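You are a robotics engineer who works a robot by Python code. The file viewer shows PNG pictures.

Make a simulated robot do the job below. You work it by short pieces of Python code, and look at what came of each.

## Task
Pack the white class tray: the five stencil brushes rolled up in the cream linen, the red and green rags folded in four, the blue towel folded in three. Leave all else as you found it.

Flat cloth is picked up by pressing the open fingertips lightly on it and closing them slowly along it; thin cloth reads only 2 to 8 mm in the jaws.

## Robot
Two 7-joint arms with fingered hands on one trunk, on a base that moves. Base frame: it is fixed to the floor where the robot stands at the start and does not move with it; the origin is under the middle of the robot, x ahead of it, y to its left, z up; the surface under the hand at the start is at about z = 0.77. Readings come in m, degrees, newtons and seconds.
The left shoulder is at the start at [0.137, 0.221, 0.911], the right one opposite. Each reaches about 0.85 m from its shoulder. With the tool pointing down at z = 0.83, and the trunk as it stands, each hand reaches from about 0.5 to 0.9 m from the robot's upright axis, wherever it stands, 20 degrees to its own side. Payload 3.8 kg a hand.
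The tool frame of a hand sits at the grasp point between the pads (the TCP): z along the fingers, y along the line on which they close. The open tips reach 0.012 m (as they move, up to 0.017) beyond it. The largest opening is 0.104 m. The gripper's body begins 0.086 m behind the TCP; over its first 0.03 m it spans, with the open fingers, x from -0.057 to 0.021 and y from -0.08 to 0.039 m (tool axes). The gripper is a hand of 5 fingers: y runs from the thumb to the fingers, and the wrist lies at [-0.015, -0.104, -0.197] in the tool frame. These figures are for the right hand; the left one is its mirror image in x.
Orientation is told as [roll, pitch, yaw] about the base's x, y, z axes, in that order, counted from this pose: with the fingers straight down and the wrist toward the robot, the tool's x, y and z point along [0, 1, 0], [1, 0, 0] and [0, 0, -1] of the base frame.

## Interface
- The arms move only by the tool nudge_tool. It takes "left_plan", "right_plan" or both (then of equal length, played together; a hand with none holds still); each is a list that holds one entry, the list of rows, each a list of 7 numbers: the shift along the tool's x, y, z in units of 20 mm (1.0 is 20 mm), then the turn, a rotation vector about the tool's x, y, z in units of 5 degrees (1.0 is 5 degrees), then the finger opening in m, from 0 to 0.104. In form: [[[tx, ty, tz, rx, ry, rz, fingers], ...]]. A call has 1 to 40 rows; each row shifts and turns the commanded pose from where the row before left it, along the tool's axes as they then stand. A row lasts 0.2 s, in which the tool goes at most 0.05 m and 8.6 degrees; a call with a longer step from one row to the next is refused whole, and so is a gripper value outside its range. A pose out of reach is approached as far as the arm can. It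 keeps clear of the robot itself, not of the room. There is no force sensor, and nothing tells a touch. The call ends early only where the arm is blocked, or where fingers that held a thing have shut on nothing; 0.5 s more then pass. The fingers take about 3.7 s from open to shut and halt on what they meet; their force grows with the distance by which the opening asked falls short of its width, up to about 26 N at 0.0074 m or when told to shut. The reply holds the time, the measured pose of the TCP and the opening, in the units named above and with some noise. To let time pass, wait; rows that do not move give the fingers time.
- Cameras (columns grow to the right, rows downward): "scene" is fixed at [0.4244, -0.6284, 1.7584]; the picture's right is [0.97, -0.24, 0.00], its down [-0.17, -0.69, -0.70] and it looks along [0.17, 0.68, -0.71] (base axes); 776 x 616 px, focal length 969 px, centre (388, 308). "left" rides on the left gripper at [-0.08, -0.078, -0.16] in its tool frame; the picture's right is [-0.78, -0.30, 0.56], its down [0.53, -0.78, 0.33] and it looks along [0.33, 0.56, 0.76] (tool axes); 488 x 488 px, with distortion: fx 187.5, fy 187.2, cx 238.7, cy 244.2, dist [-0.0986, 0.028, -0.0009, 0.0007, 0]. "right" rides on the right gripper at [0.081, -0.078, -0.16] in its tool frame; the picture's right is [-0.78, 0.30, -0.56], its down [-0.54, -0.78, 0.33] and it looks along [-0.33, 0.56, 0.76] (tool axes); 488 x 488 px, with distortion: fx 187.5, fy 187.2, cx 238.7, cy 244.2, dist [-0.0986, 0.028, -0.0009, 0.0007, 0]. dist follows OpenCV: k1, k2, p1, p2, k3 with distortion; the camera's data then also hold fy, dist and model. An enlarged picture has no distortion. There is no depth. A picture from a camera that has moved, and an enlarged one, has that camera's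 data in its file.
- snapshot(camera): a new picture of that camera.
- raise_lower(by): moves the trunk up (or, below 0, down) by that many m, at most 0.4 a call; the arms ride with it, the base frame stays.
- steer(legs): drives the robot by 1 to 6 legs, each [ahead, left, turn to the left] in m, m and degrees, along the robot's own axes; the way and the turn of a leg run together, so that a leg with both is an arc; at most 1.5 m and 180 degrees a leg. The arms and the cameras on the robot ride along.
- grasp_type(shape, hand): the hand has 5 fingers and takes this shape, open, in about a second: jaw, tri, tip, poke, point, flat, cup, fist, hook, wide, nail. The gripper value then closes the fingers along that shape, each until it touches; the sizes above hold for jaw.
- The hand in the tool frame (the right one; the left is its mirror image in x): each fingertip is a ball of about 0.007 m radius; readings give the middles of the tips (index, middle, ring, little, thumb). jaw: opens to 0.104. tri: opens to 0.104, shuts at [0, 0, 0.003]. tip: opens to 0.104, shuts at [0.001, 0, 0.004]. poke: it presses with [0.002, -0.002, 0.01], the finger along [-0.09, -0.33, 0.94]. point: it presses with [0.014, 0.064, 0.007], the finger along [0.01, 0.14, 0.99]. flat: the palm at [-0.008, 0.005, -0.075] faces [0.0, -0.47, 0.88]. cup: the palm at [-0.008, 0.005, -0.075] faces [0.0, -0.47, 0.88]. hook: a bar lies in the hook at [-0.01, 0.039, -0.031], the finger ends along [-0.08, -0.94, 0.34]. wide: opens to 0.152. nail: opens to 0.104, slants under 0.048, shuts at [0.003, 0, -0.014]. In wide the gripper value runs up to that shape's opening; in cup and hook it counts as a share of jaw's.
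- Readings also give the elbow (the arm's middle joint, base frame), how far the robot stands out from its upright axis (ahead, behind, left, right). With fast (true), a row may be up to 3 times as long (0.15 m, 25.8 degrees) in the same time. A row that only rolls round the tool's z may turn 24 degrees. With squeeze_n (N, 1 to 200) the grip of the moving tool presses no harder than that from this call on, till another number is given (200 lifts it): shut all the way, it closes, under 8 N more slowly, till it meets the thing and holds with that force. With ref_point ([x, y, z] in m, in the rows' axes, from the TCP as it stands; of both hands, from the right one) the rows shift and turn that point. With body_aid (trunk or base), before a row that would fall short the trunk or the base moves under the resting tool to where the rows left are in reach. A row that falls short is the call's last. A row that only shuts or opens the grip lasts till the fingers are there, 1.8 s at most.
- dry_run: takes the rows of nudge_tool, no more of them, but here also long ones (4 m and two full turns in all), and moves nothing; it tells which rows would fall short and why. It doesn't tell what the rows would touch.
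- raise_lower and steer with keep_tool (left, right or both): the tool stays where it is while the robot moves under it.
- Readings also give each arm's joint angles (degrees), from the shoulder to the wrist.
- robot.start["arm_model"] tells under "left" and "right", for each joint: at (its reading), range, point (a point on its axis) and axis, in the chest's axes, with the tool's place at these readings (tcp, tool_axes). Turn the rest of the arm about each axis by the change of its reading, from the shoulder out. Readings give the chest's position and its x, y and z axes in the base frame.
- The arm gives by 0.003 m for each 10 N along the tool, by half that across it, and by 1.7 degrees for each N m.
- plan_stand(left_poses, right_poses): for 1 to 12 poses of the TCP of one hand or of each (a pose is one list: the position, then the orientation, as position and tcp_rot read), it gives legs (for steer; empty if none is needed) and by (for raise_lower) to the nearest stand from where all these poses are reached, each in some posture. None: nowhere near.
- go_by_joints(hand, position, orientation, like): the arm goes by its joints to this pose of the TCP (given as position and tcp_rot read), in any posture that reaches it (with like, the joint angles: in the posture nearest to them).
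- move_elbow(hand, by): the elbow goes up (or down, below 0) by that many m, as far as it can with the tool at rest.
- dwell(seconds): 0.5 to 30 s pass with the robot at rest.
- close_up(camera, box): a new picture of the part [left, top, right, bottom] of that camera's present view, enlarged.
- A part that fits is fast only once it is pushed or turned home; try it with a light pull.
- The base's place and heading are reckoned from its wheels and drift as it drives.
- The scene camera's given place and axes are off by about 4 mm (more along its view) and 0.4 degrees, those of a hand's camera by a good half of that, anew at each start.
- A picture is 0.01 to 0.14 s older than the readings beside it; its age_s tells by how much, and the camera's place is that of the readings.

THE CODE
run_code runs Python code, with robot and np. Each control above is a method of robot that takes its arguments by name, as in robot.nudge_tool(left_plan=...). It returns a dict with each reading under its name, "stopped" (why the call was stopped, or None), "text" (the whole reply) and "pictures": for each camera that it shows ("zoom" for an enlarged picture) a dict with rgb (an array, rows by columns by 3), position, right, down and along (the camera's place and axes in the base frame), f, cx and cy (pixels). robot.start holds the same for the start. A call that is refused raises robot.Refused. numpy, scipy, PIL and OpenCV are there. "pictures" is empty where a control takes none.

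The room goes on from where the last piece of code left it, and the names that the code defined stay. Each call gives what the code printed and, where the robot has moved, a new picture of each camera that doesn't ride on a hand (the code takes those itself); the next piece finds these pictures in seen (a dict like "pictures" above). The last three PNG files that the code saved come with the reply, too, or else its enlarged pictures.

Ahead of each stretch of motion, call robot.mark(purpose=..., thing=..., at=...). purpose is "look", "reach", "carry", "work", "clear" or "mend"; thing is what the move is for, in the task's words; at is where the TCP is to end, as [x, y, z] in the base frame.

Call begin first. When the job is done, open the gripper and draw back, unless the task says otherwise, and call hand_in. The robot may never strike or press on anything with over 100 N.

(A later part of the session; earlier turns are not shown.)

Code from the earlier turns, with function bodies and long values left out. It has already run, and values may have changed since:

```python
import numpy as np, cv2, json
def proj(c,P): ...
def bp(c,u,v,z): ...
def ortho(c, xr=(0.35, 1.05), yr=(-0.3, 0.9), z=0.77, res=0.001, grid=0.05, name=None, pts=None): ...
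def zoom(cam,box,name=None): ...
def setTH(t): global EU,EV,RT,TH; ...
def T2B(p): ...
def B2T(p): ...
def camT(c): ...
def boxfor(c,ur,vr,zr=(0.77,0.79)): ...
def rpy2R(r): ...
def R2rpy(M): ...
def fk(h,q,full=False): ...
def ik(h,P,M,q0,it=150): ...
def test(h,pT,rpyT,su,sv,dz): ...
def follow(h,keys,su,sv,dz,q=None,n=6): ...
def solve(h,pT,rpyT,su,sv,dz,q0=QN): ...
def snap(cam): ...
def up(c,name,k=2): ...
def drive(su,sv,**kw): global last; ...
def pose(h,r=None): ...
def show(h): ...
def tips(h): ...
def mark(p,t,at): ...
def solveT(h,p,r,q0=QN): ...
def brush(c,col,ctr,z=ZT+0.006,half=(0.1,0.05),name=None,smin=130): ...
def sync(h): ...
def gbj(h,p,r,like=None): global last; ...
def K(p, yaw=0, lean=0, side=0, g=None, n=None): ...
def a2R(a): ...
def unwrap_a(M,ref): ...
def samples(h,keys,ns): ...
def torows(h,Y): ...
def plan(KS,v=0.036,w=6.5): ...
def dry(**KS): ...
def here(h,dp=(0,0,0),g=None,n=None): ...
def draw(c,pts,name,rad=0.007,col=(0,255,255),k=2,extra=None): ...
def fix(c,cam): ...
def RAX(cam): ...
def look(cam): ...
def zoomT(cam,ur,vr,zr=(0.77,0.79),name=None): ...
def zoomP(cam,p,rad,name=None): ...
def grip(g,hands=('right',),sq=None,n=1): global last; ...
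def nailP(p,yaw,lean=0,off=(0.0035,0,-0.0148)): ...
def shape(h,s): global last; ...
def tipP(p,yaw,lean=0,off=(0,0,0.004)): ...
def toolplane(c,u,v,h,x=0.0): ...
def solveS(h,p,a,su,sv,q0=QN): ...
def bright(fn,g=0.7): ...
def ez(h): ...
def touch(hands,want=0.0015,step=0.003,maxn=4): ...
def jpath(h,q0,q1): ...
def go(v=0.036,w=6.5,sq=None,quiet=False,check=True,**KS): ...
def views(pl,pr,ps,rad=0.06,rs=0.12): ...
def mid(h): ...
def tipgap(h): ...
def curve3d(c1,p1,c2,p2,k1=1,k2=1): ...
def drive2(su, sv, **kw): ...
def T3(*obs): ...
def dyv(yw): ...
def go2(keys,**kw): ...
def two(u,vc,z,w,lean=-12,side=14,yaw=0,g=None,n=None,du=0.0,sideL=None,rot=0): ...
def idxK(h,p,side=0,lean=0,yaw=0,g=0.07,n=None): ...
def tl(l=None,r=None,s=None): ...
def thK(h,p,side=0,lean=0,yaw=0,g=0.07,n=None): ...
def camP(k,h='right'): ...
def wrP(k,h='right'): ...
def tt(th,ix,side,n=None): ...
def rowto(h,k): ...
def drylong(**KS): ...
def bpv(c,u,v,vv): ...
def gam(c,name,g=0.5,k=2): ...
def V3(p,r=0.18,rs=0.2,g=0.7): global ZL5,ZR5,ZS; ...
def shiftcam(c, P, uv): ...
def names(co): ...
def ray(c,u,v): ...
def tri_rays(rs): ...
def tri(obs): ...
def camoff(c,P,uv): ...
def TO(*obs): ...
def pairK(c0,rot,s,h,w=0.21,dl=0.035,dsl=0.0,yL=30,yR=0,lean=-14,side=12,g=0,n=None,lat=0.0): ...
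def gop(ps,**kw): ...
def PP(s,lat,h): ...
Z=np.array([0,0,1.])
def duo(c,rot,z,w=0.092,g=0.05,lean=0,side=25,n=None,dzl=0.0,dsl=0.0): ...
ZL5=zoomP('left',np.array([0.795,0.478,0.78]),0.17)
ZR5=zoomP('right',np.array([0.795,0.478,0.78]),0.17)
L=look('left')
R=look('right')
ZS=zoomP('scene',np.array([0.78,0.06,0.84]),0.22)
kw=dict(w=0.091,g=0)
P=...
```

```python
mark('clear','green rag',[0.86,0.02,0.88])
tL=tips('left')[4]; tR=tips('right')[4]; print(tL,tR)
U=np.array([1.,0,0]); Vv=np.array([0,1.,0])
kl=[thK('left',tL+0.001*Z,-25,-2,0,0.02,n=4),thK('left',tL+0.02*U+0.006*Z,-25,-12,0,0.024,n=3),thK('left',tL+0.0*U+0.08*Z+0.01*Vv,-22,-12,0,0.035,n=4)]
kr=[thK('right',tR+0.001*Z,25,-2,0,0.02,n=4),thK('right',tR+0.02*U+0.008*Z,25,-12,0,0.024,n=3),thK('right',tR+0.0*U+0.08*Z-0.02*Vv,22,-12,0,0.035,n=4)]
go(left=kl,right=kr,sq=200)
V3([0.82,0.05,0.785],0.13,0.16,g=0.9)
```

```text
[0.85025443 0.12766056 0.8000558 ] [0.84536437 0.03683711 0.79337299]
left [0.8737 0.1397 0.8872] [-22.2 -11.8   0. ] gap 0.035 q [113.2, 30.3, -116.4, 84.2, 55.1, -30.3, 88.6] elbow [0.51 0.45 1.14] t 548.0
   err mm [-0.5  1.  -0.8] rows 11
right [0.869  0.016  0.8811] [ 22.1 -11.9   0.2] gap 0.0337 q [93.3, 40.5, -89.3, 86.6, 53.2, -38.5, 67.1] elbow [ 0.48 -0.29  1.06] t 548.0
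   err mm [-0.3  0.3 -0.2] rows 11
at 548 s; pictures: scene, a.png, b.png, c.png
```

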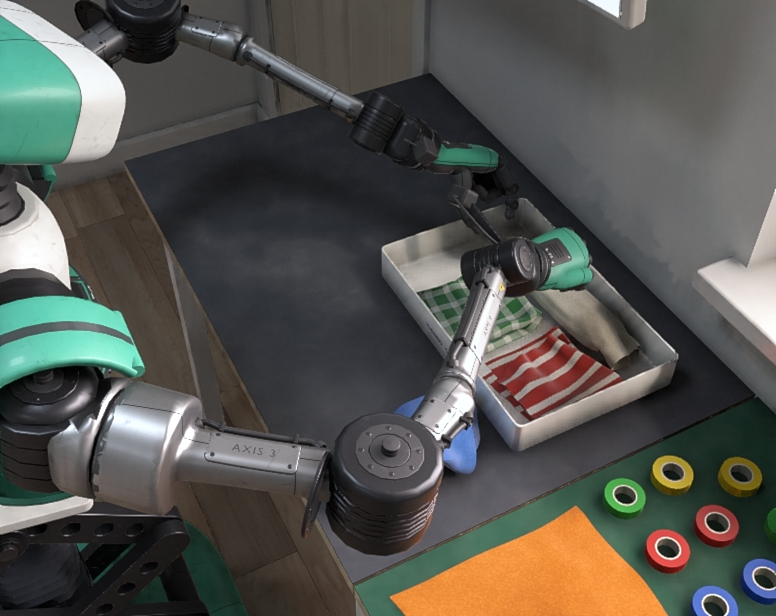

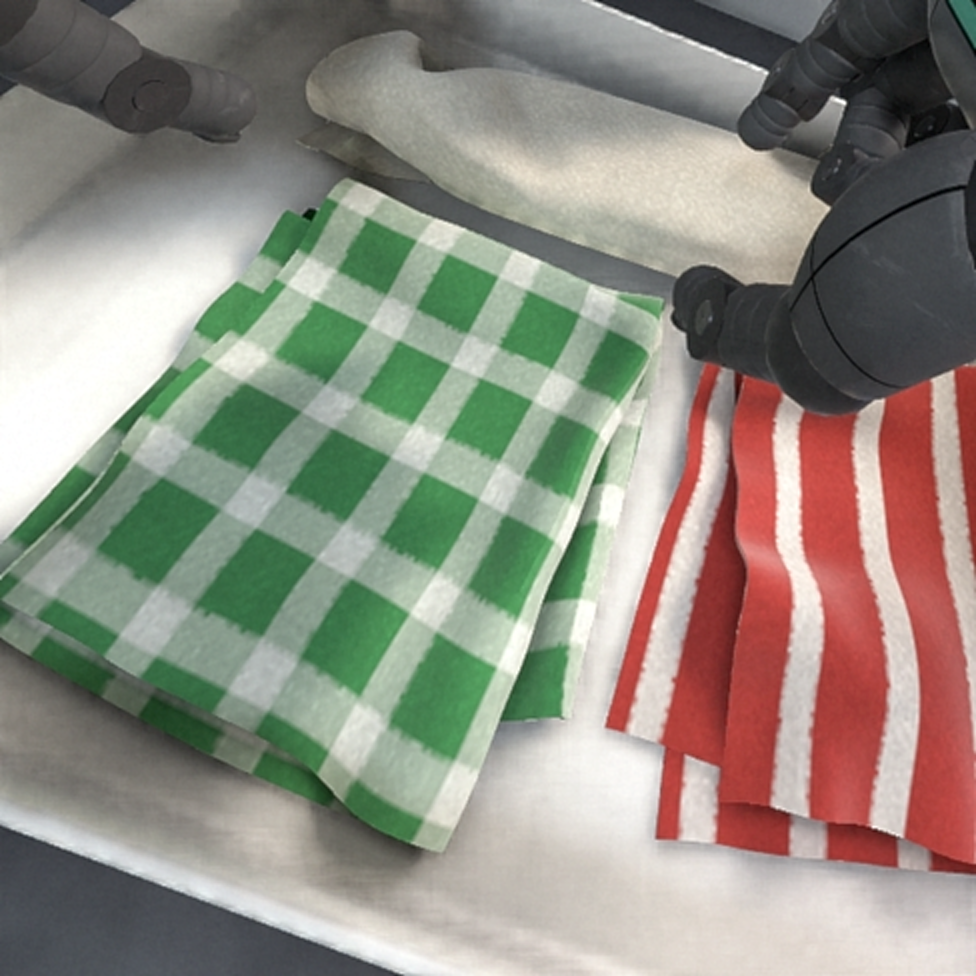

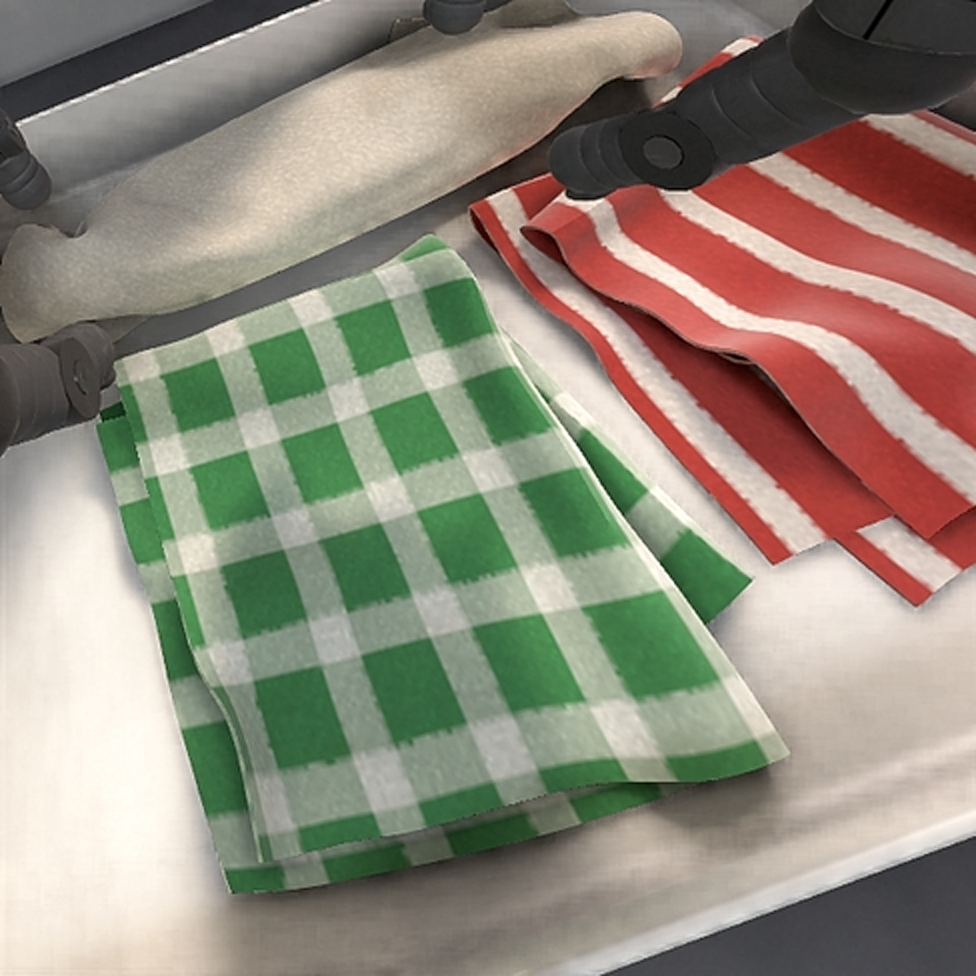

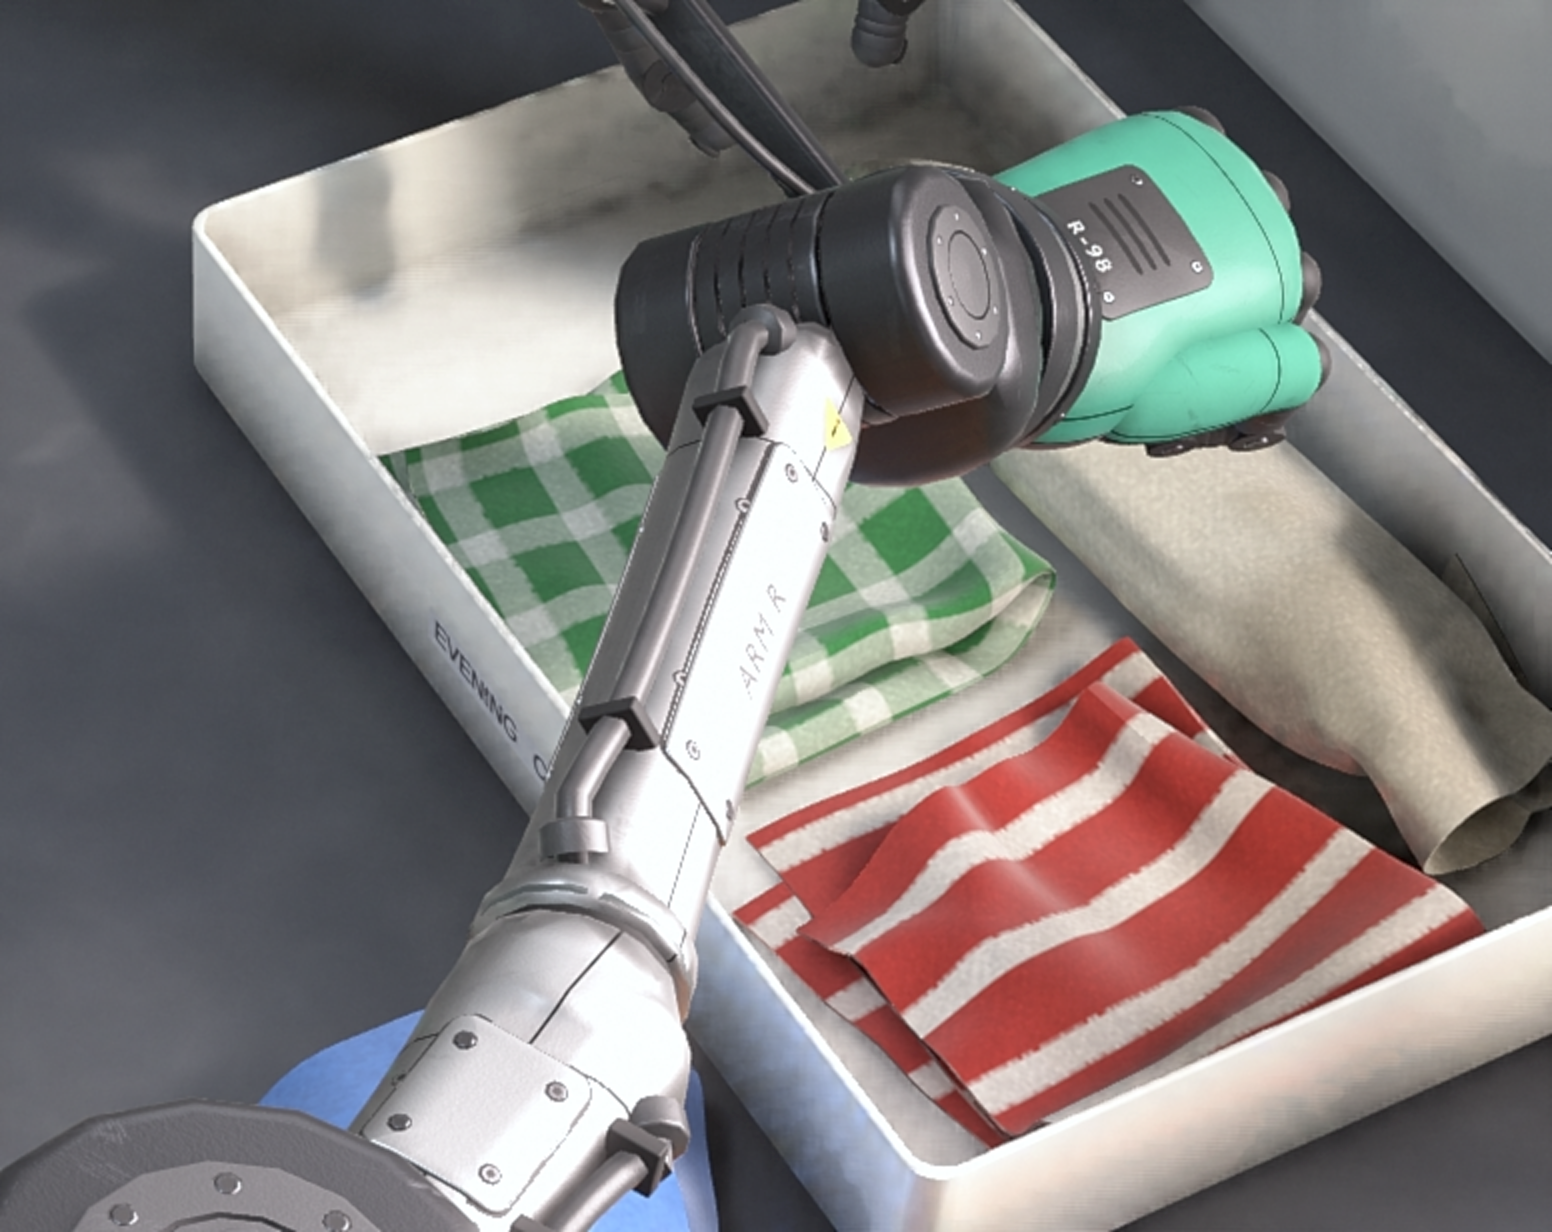

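```python
for nm,r,l in [('crest R',(663,298),(432,236)),('crest L',(343,180),(116,362)),('top R',(443,853),(790,756)),('low R',(567,718),(752,580)),('row4 R',(565,392),(437,370)),('row3 R',(503,485),(488,468)),('row2 R',(437,603),(547,585)),('row1 R',(358,738),(632,730)),('row4 L',(310,275),(168,452)),('row3 L',(240,358),(197,552)),('row2 L',(155,452),(228,662)),
 ('red a',(606,727),(775,565)),('red b',(655,838),(917,607)),('red top',(722,803),(928,541))]:
    print(nm,T3((ZR5,r[0],r[1],2),(ZL5,l[0],l[1],2)))
L=look('left'); R=look('right')
Zl=zoomP('left',np.array([0.83,0.0,0.785]),0.2)
o=ortho(Zl,(0.71,0.99),(-0.17,0.23),z=0.785,res=0.0004,name='a.png')
o=ortho(R,(0.71,0.99),(-0.17,0.23),z=0.780,res=0.0004,name='b.png')
```

```text
crest R (array([0.8789, 0.0242, 0.807 ]), array([0.003, 0.003]))
crest L (array([0.8798, 0.1361, 0.802 ]), array([0.0037, 0.0037]))
top R (array([0.7461, 0.0264, 0.7899]), array([0.0011, 0.0011]))
low R (array([0.7741, 0.0104, 0.7967]), array([0.0017, 0.0017]))
row4 R (array([0.8467, 0.042 , 0.7879]), array([0.0024, 0.0024]))
row3 R (array([0.8158, 0.0474, 0.7927]), array([0.0022, 0.0022]))
row2 R (array([0.7871, 0.0506, 0.7891]), array([0.0024, 0.0024]))
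row1 R (array([0.7581, 0.0536, 0.7931]), array([0.0012, 0.0012]))
row4 L (array([0.8526, 0.1308, 0.7873]), array([0.0029, 0.0029]))
row3 L (array([0.8241, 0.1333, 0.7843]), array([0.0024, 0.0024]))
row2 L (array([0.7962, 0.1357, 0.7847]), array([0.0024, 0.0024]))
red a (array([ 7.757e-01, -1.000e-04,  7.890e-01]), array([0.0018, 0.0018]))
red b (array([ 0.7603, -0.0179,  0.7922]), array([0.0016, 0.0016]))
red top (array([ 0.77  , -0.0319,  0.7915]), array([0.0017, 0.0017]))
at 548 s; pictures: a.png, b.png
```

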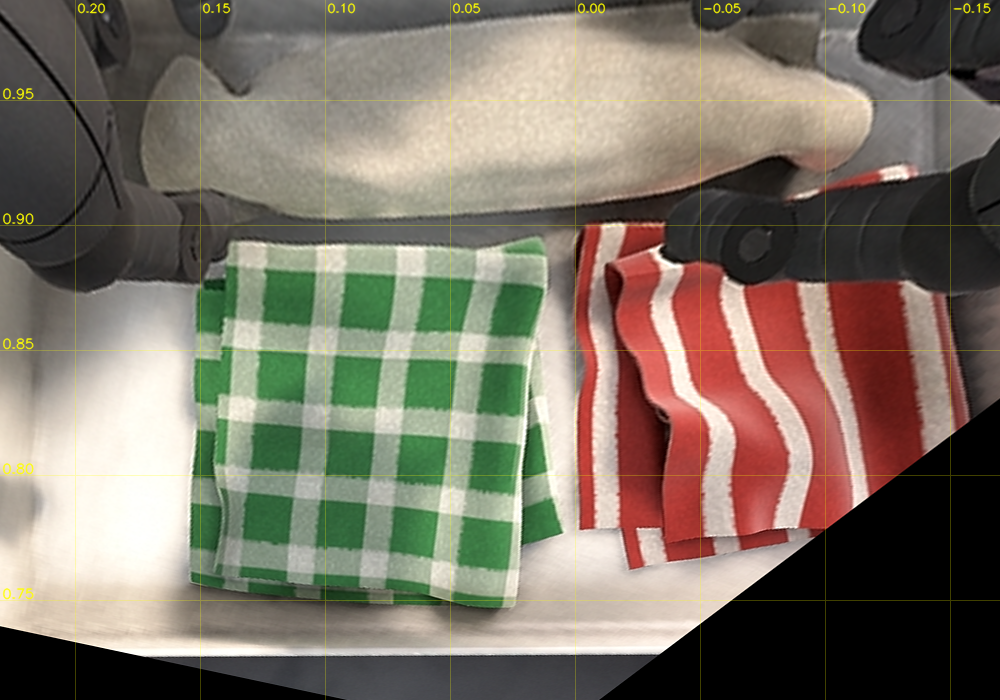

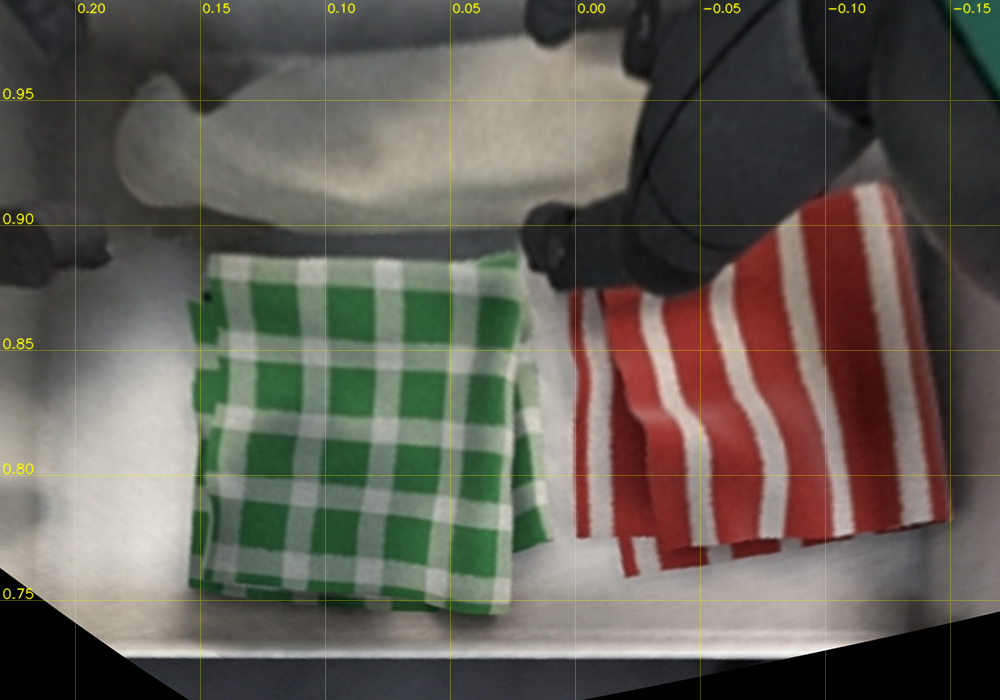

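```python
V3([0.82,-0.04,0.795],0.075,0.1,g=0.8)
```

```text
at 548 s; pictures: a.png, b.png, c.png
```

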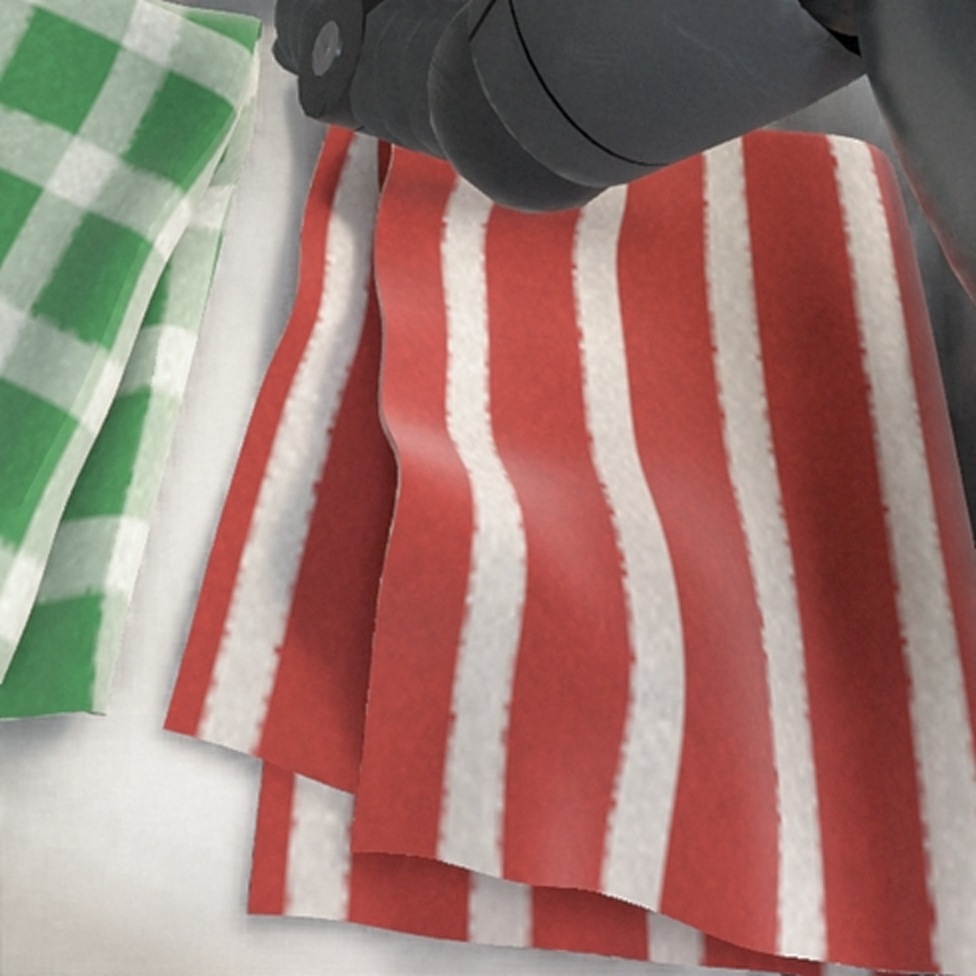

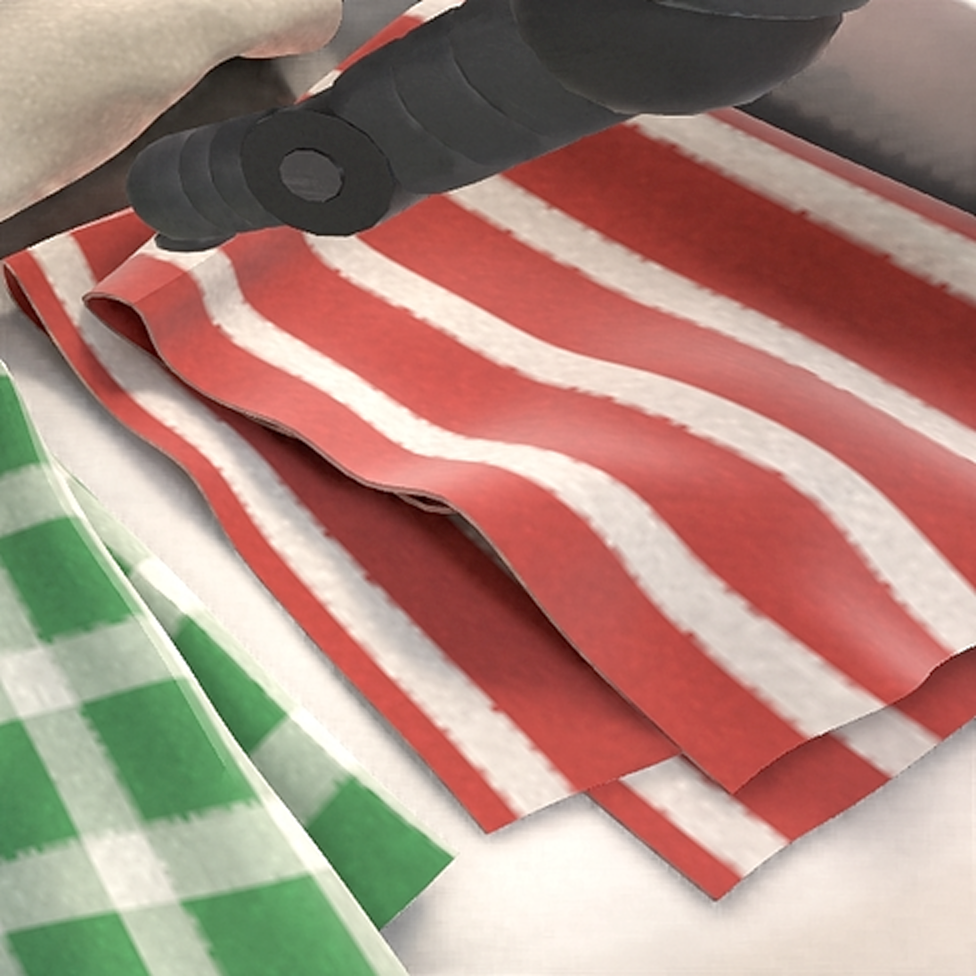

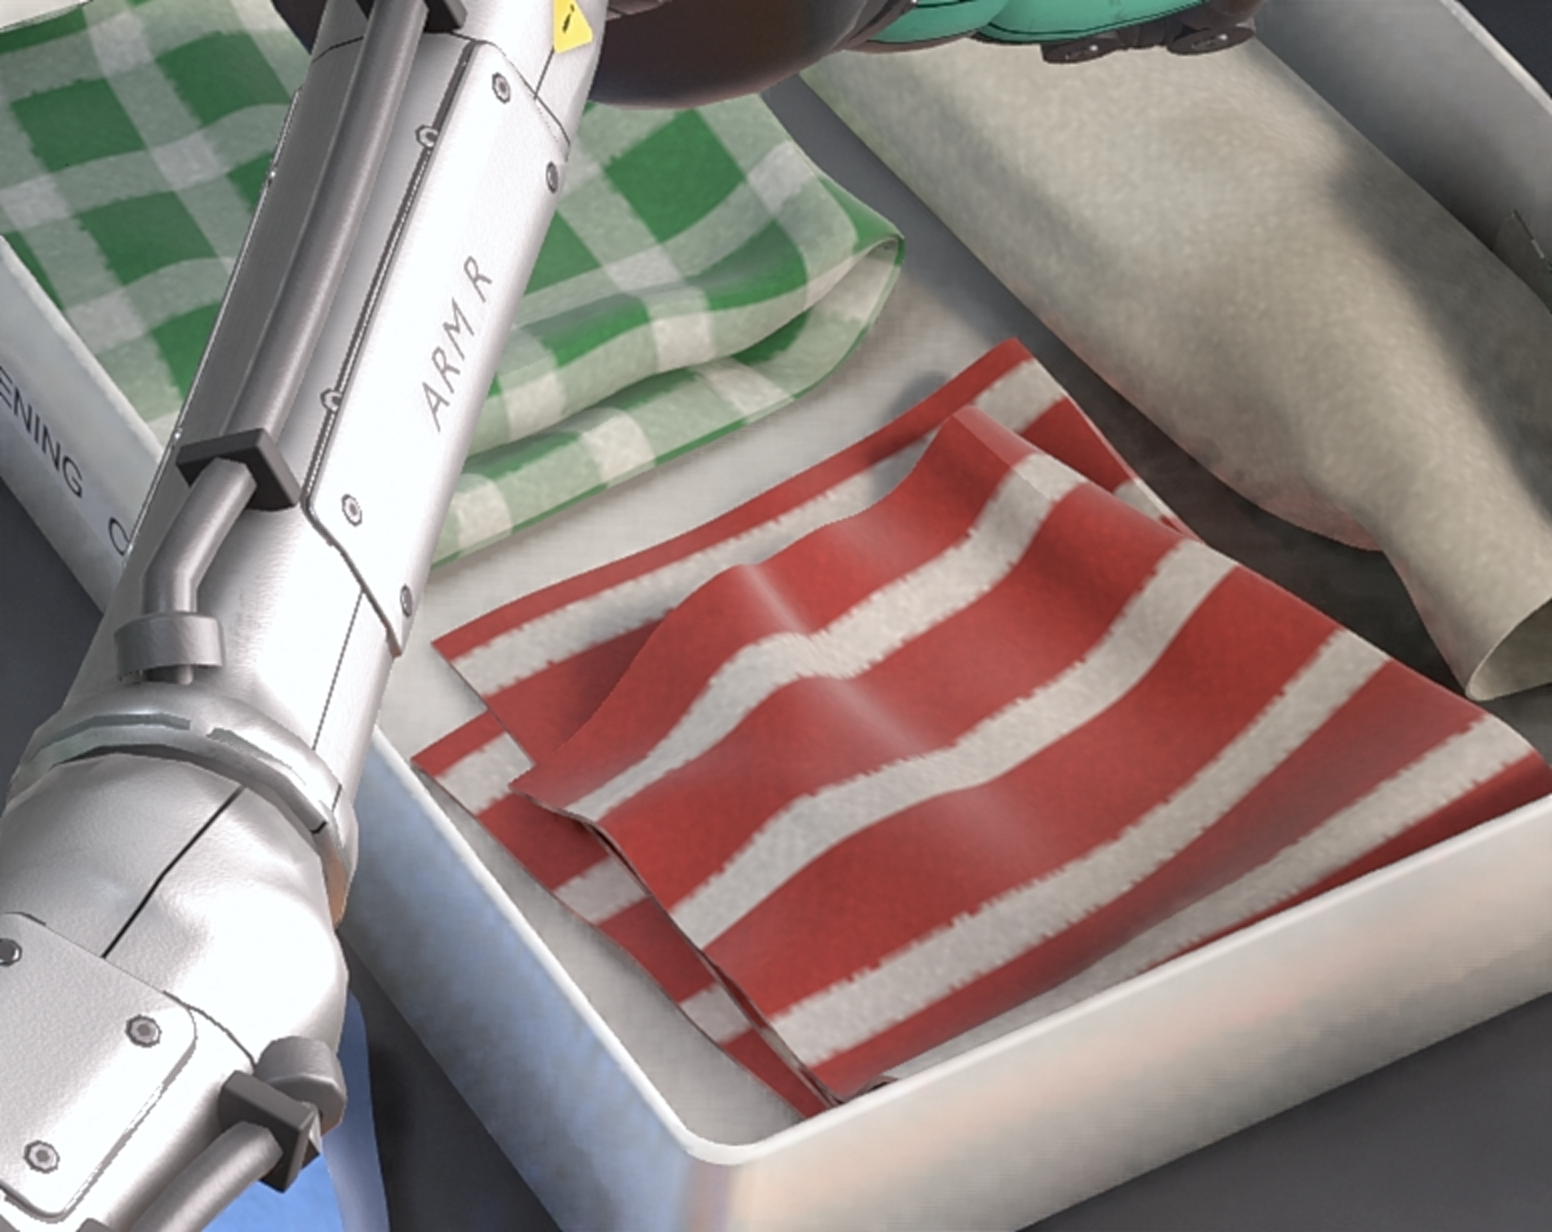

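```python
show('left');show('right')
S=look('scene')
up(S,'c.png')
ortho(S,(0.45,1.08),(-0.25,0.67),z=0.78,res=0.001,name='a.png')
ZS=zoomP('scene',np.array([0.83,0.0,0.79]),0.22)
gam(ZS,'b.png',0.7,2)
```

```text
left [0.8737 0.1397 0.8872] [-22.2 -11.8   0. ] gap 0.035 q [113.2, 30.3, -116.4, 84.2, 55.1, -30.3, 88.6] elbow [0.51 0.45 1.14] t 548.0
right [0.869  0.016  0.8811] [ 22.1 -11.9   0.2] gap 0.0337 q [93.3, 40.5, -89.3, 86.6, 53.2, -38.5, 67.1] elbow [ 0.48 -0.29  1.06] t 548.0
at 548 s; pictures: c.png, a.png, b.png
```

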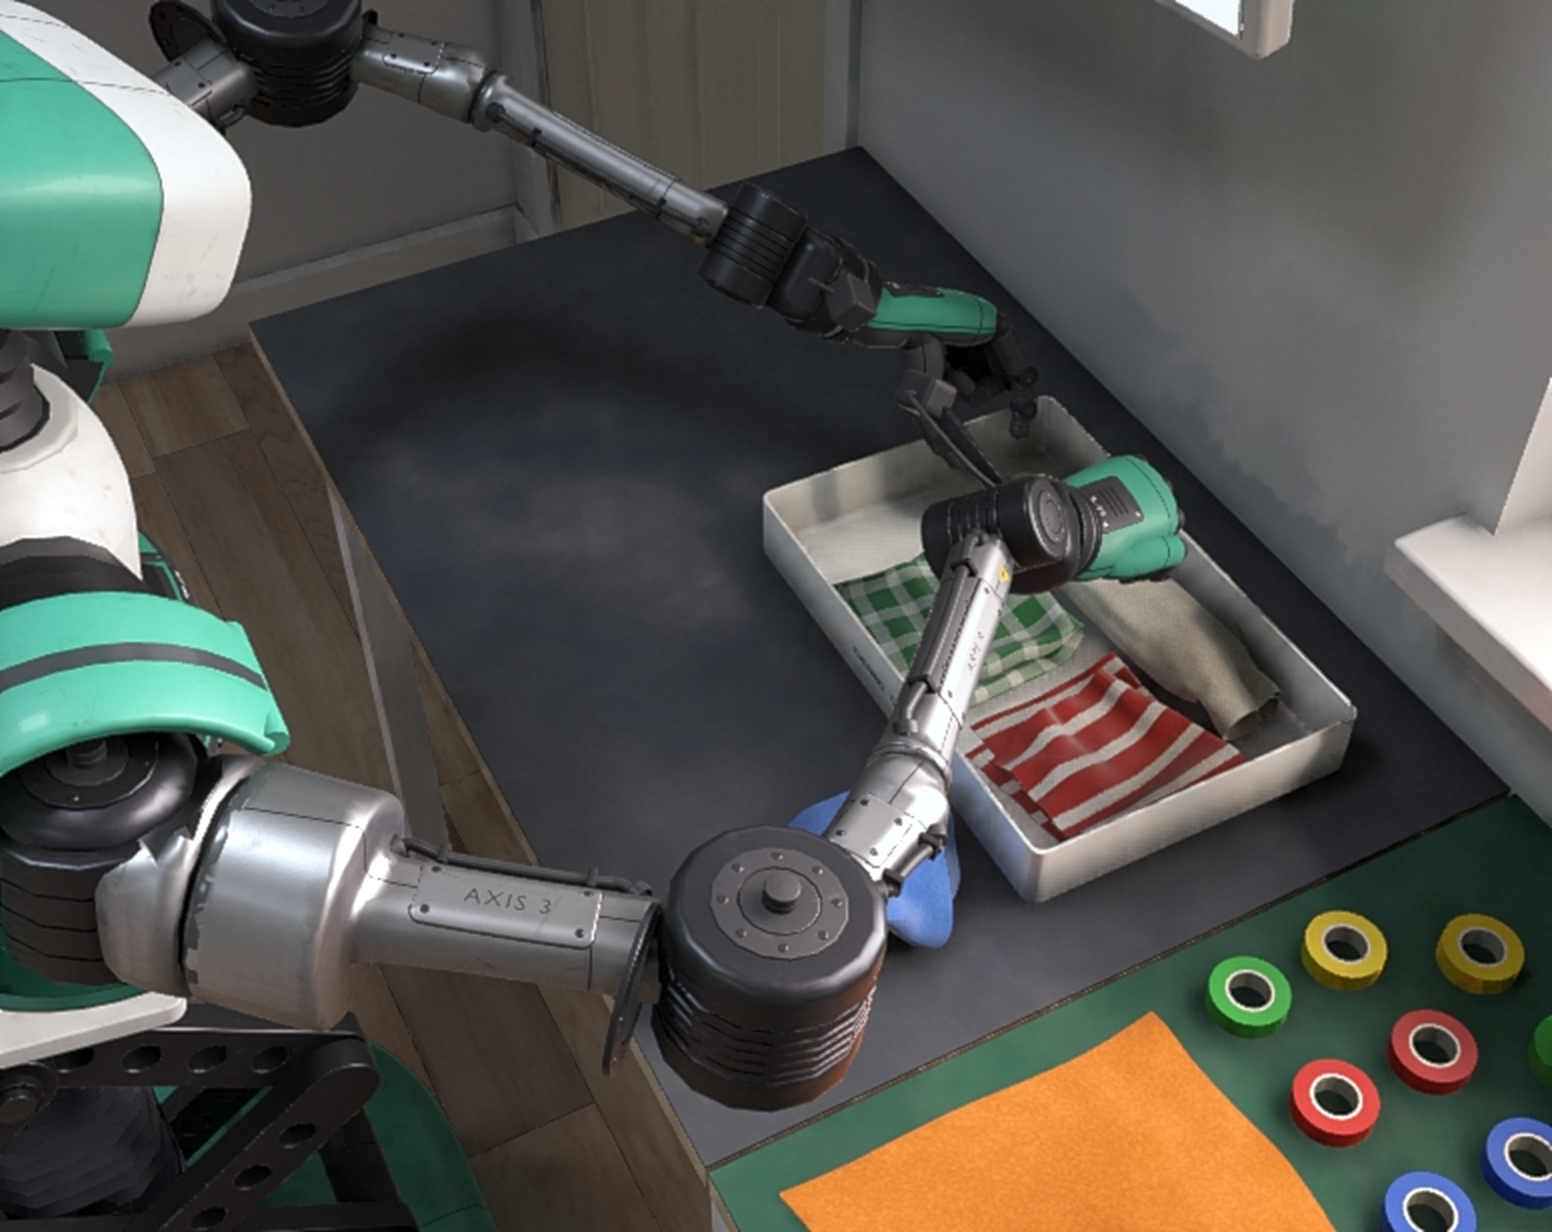

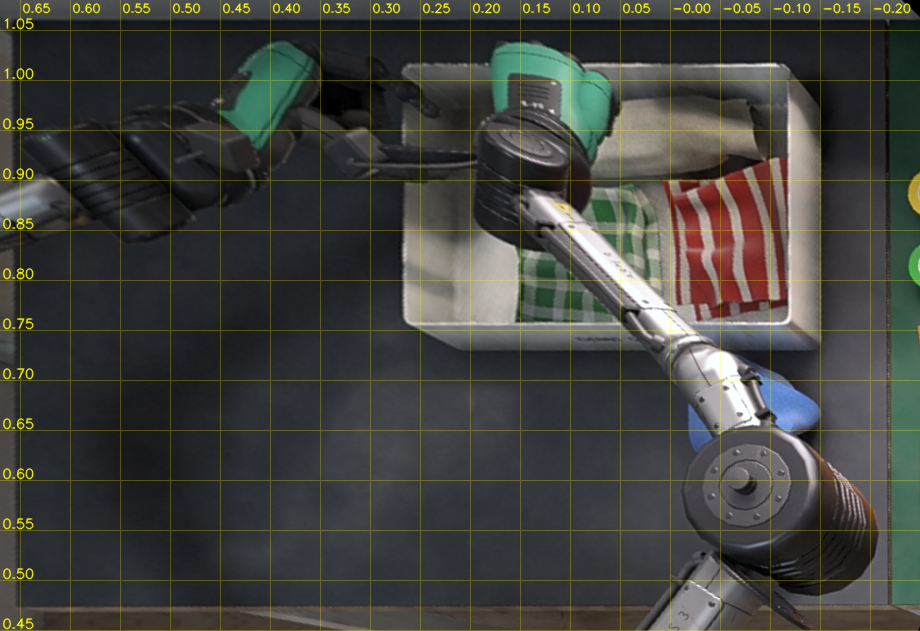

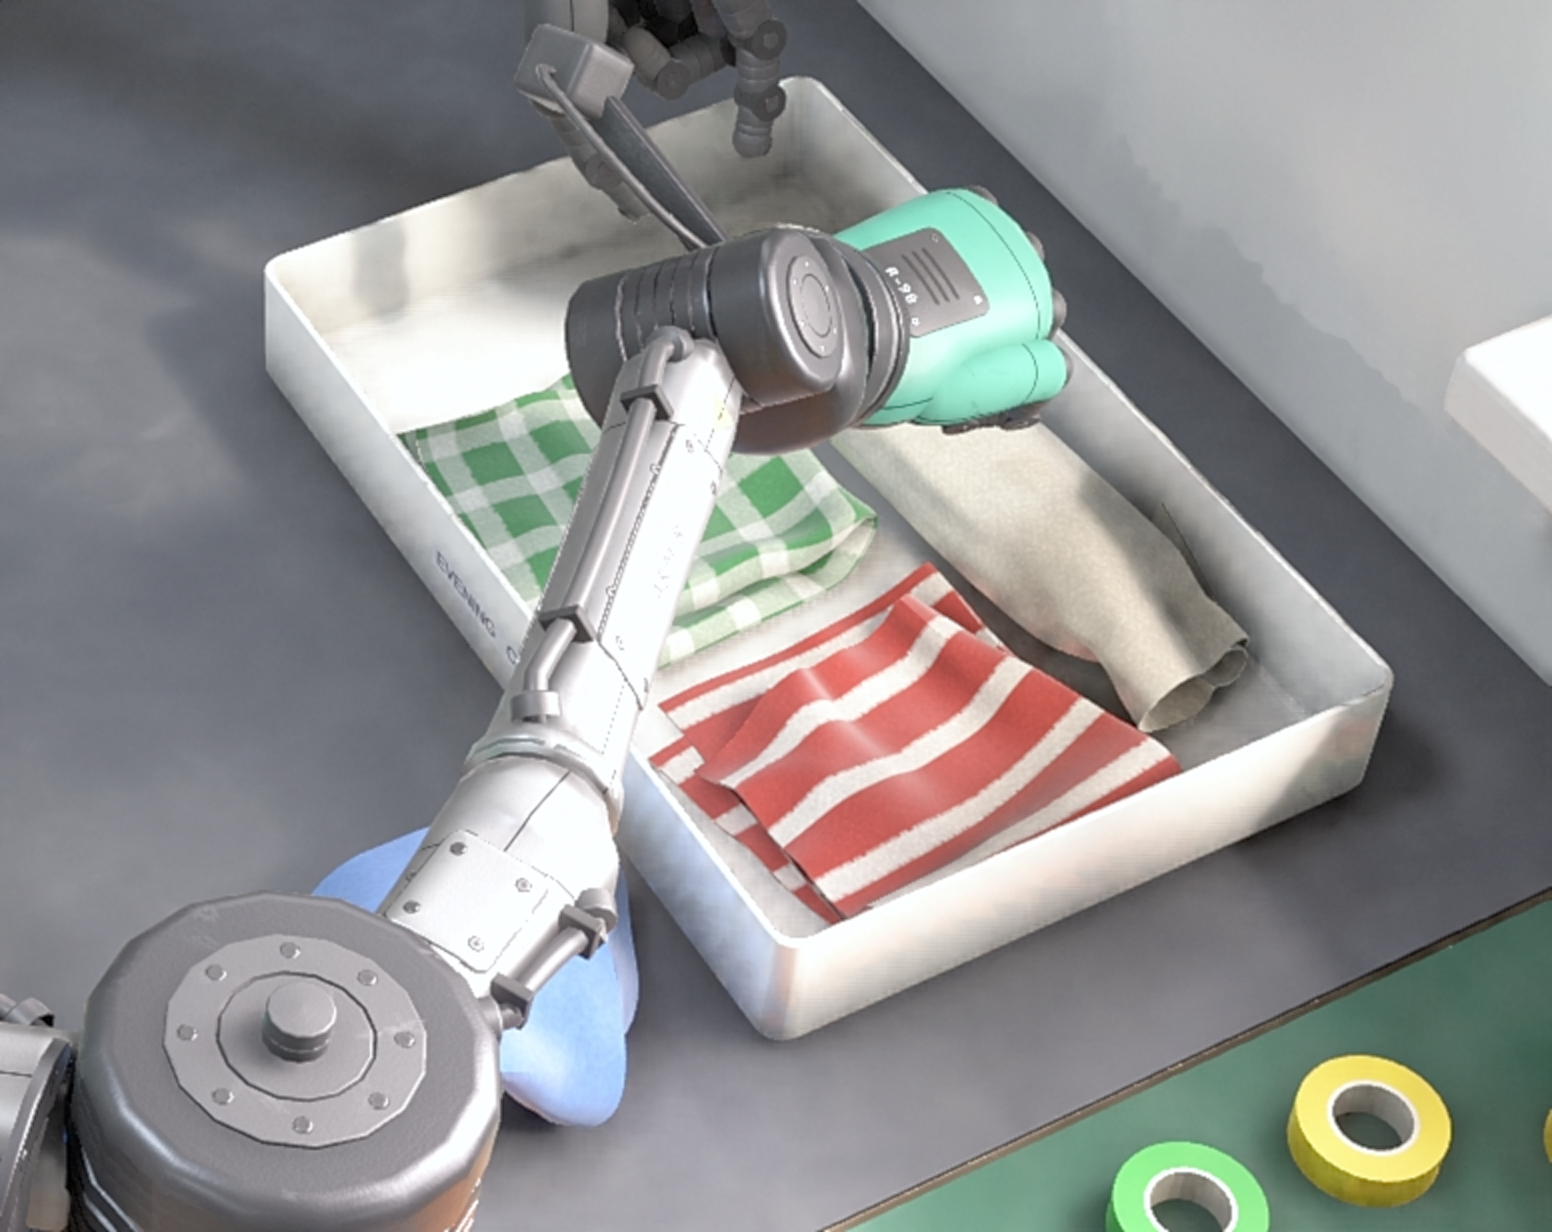

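```python
V3(np.array([0.835,-0.06,0.785]),r=0.13,rs=0.13)
import inspect
```

```text
at 548 s; pictures: a.png, b.png, c.png
```

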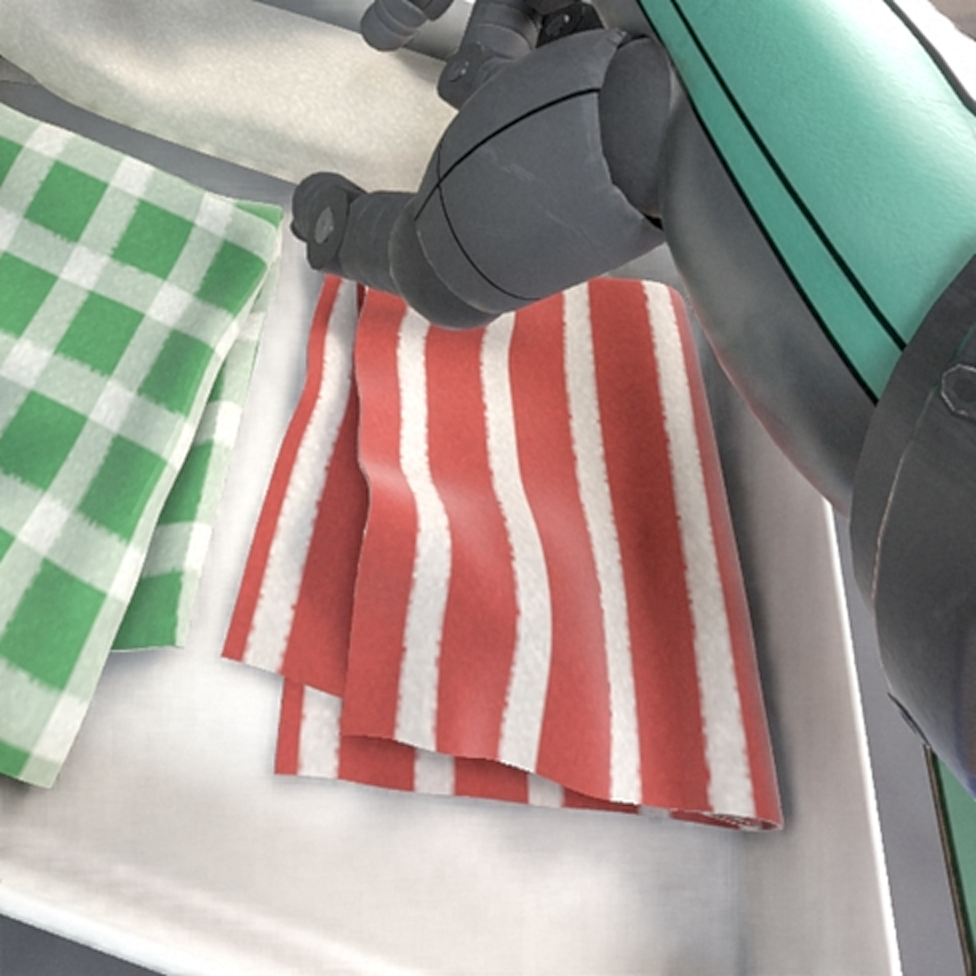

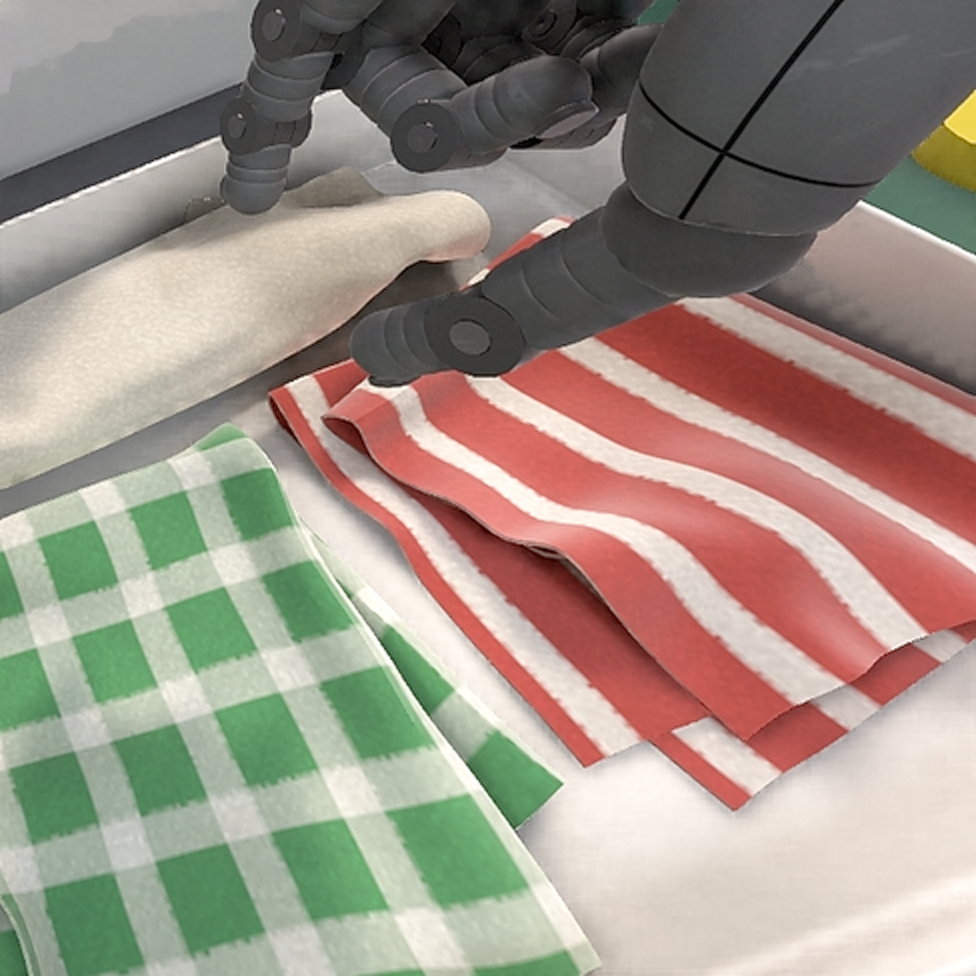

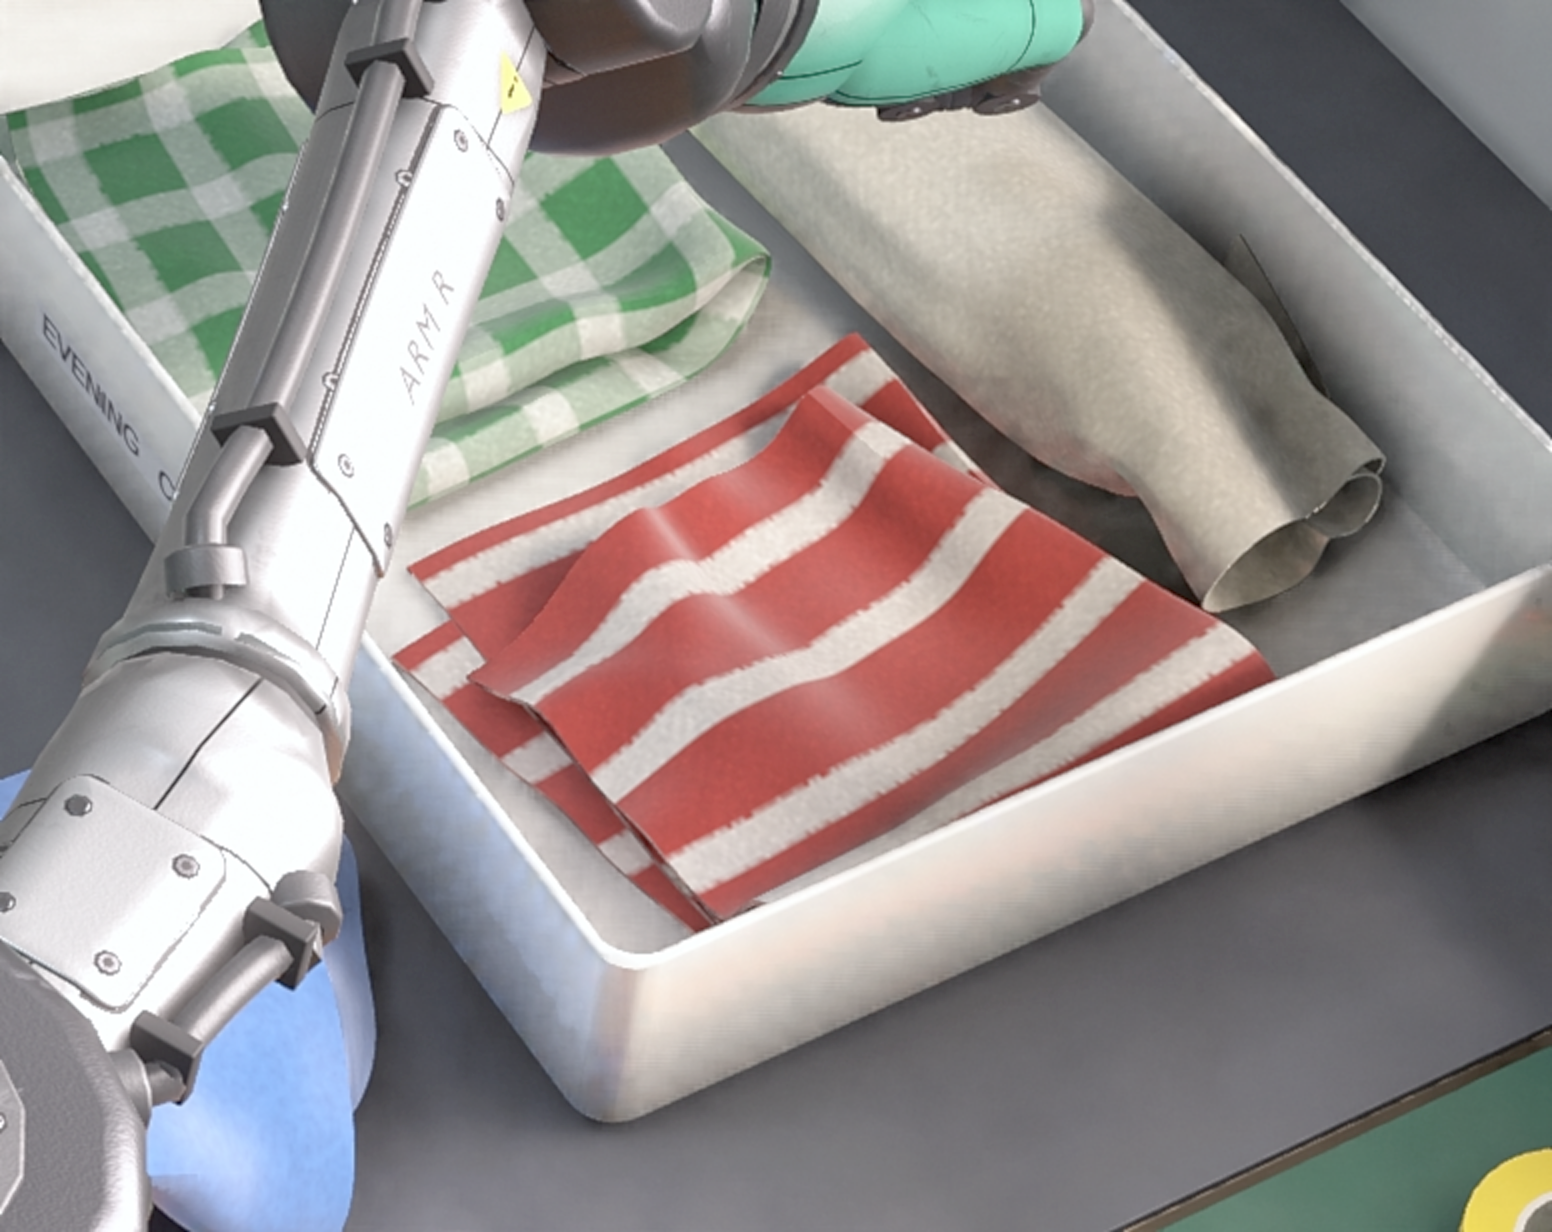

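```python
print('crease end top',T3((ZL5,325,415,2),(ZS,810,390,2)))
print('bump',T3((ZL5,560,550,2),(ZS,645,510,2),(ZR5,368,478,2)))
print('top corner',T3((ZL5,746,741,2),(ZS,470,678,2),(ZR5,338,735,2)))
print('a',T3((ZL5,584,767,2),(ZS,408,570,2),(ZR5,221,657,2)))
print('b',T3((ZL5,736,810,2),(ZS,392,660,2),(ZR5,274,772,2)))
print('lower crease end',T3((ZL5,270,393,2),(ZS,857,335,2)))
print('green crest',T3((ZL5,232,425,2),(ZS,768,258,2),(ZR5,281,205,2)))
```

```text
crease end top (array([ 0.8785, -0.0101,  0.79  ]), array([0.0032, 0.0032]))
bump (array([ 0.819 , -0.0272,  0.7969]), array([0.003 , 0.0017, 0.0043]))
top corner (array([ 0.7712, -0.0374,  0.7784]), array([0.0029, 0.0015, 0.0041]))
a (array([ 0.777 , -0.0041,  0.776 ]), array([0.0025, 0.0011, 0.0033]))
b (array([ 0.7608, -0.0244,  0.7765]), array([0.0028, 0.0012, 0.0036]))
lower crease end (array([ 0.8949, -0.0014,  0.79  ]), array([0.0014, 0.0014]))
green crest (array([0.8834, 0.0217, 0.7983]), array([0.0032, 0.0011, 0.0038]))
at 548 s; pictures: none, as the robot has not moved
```

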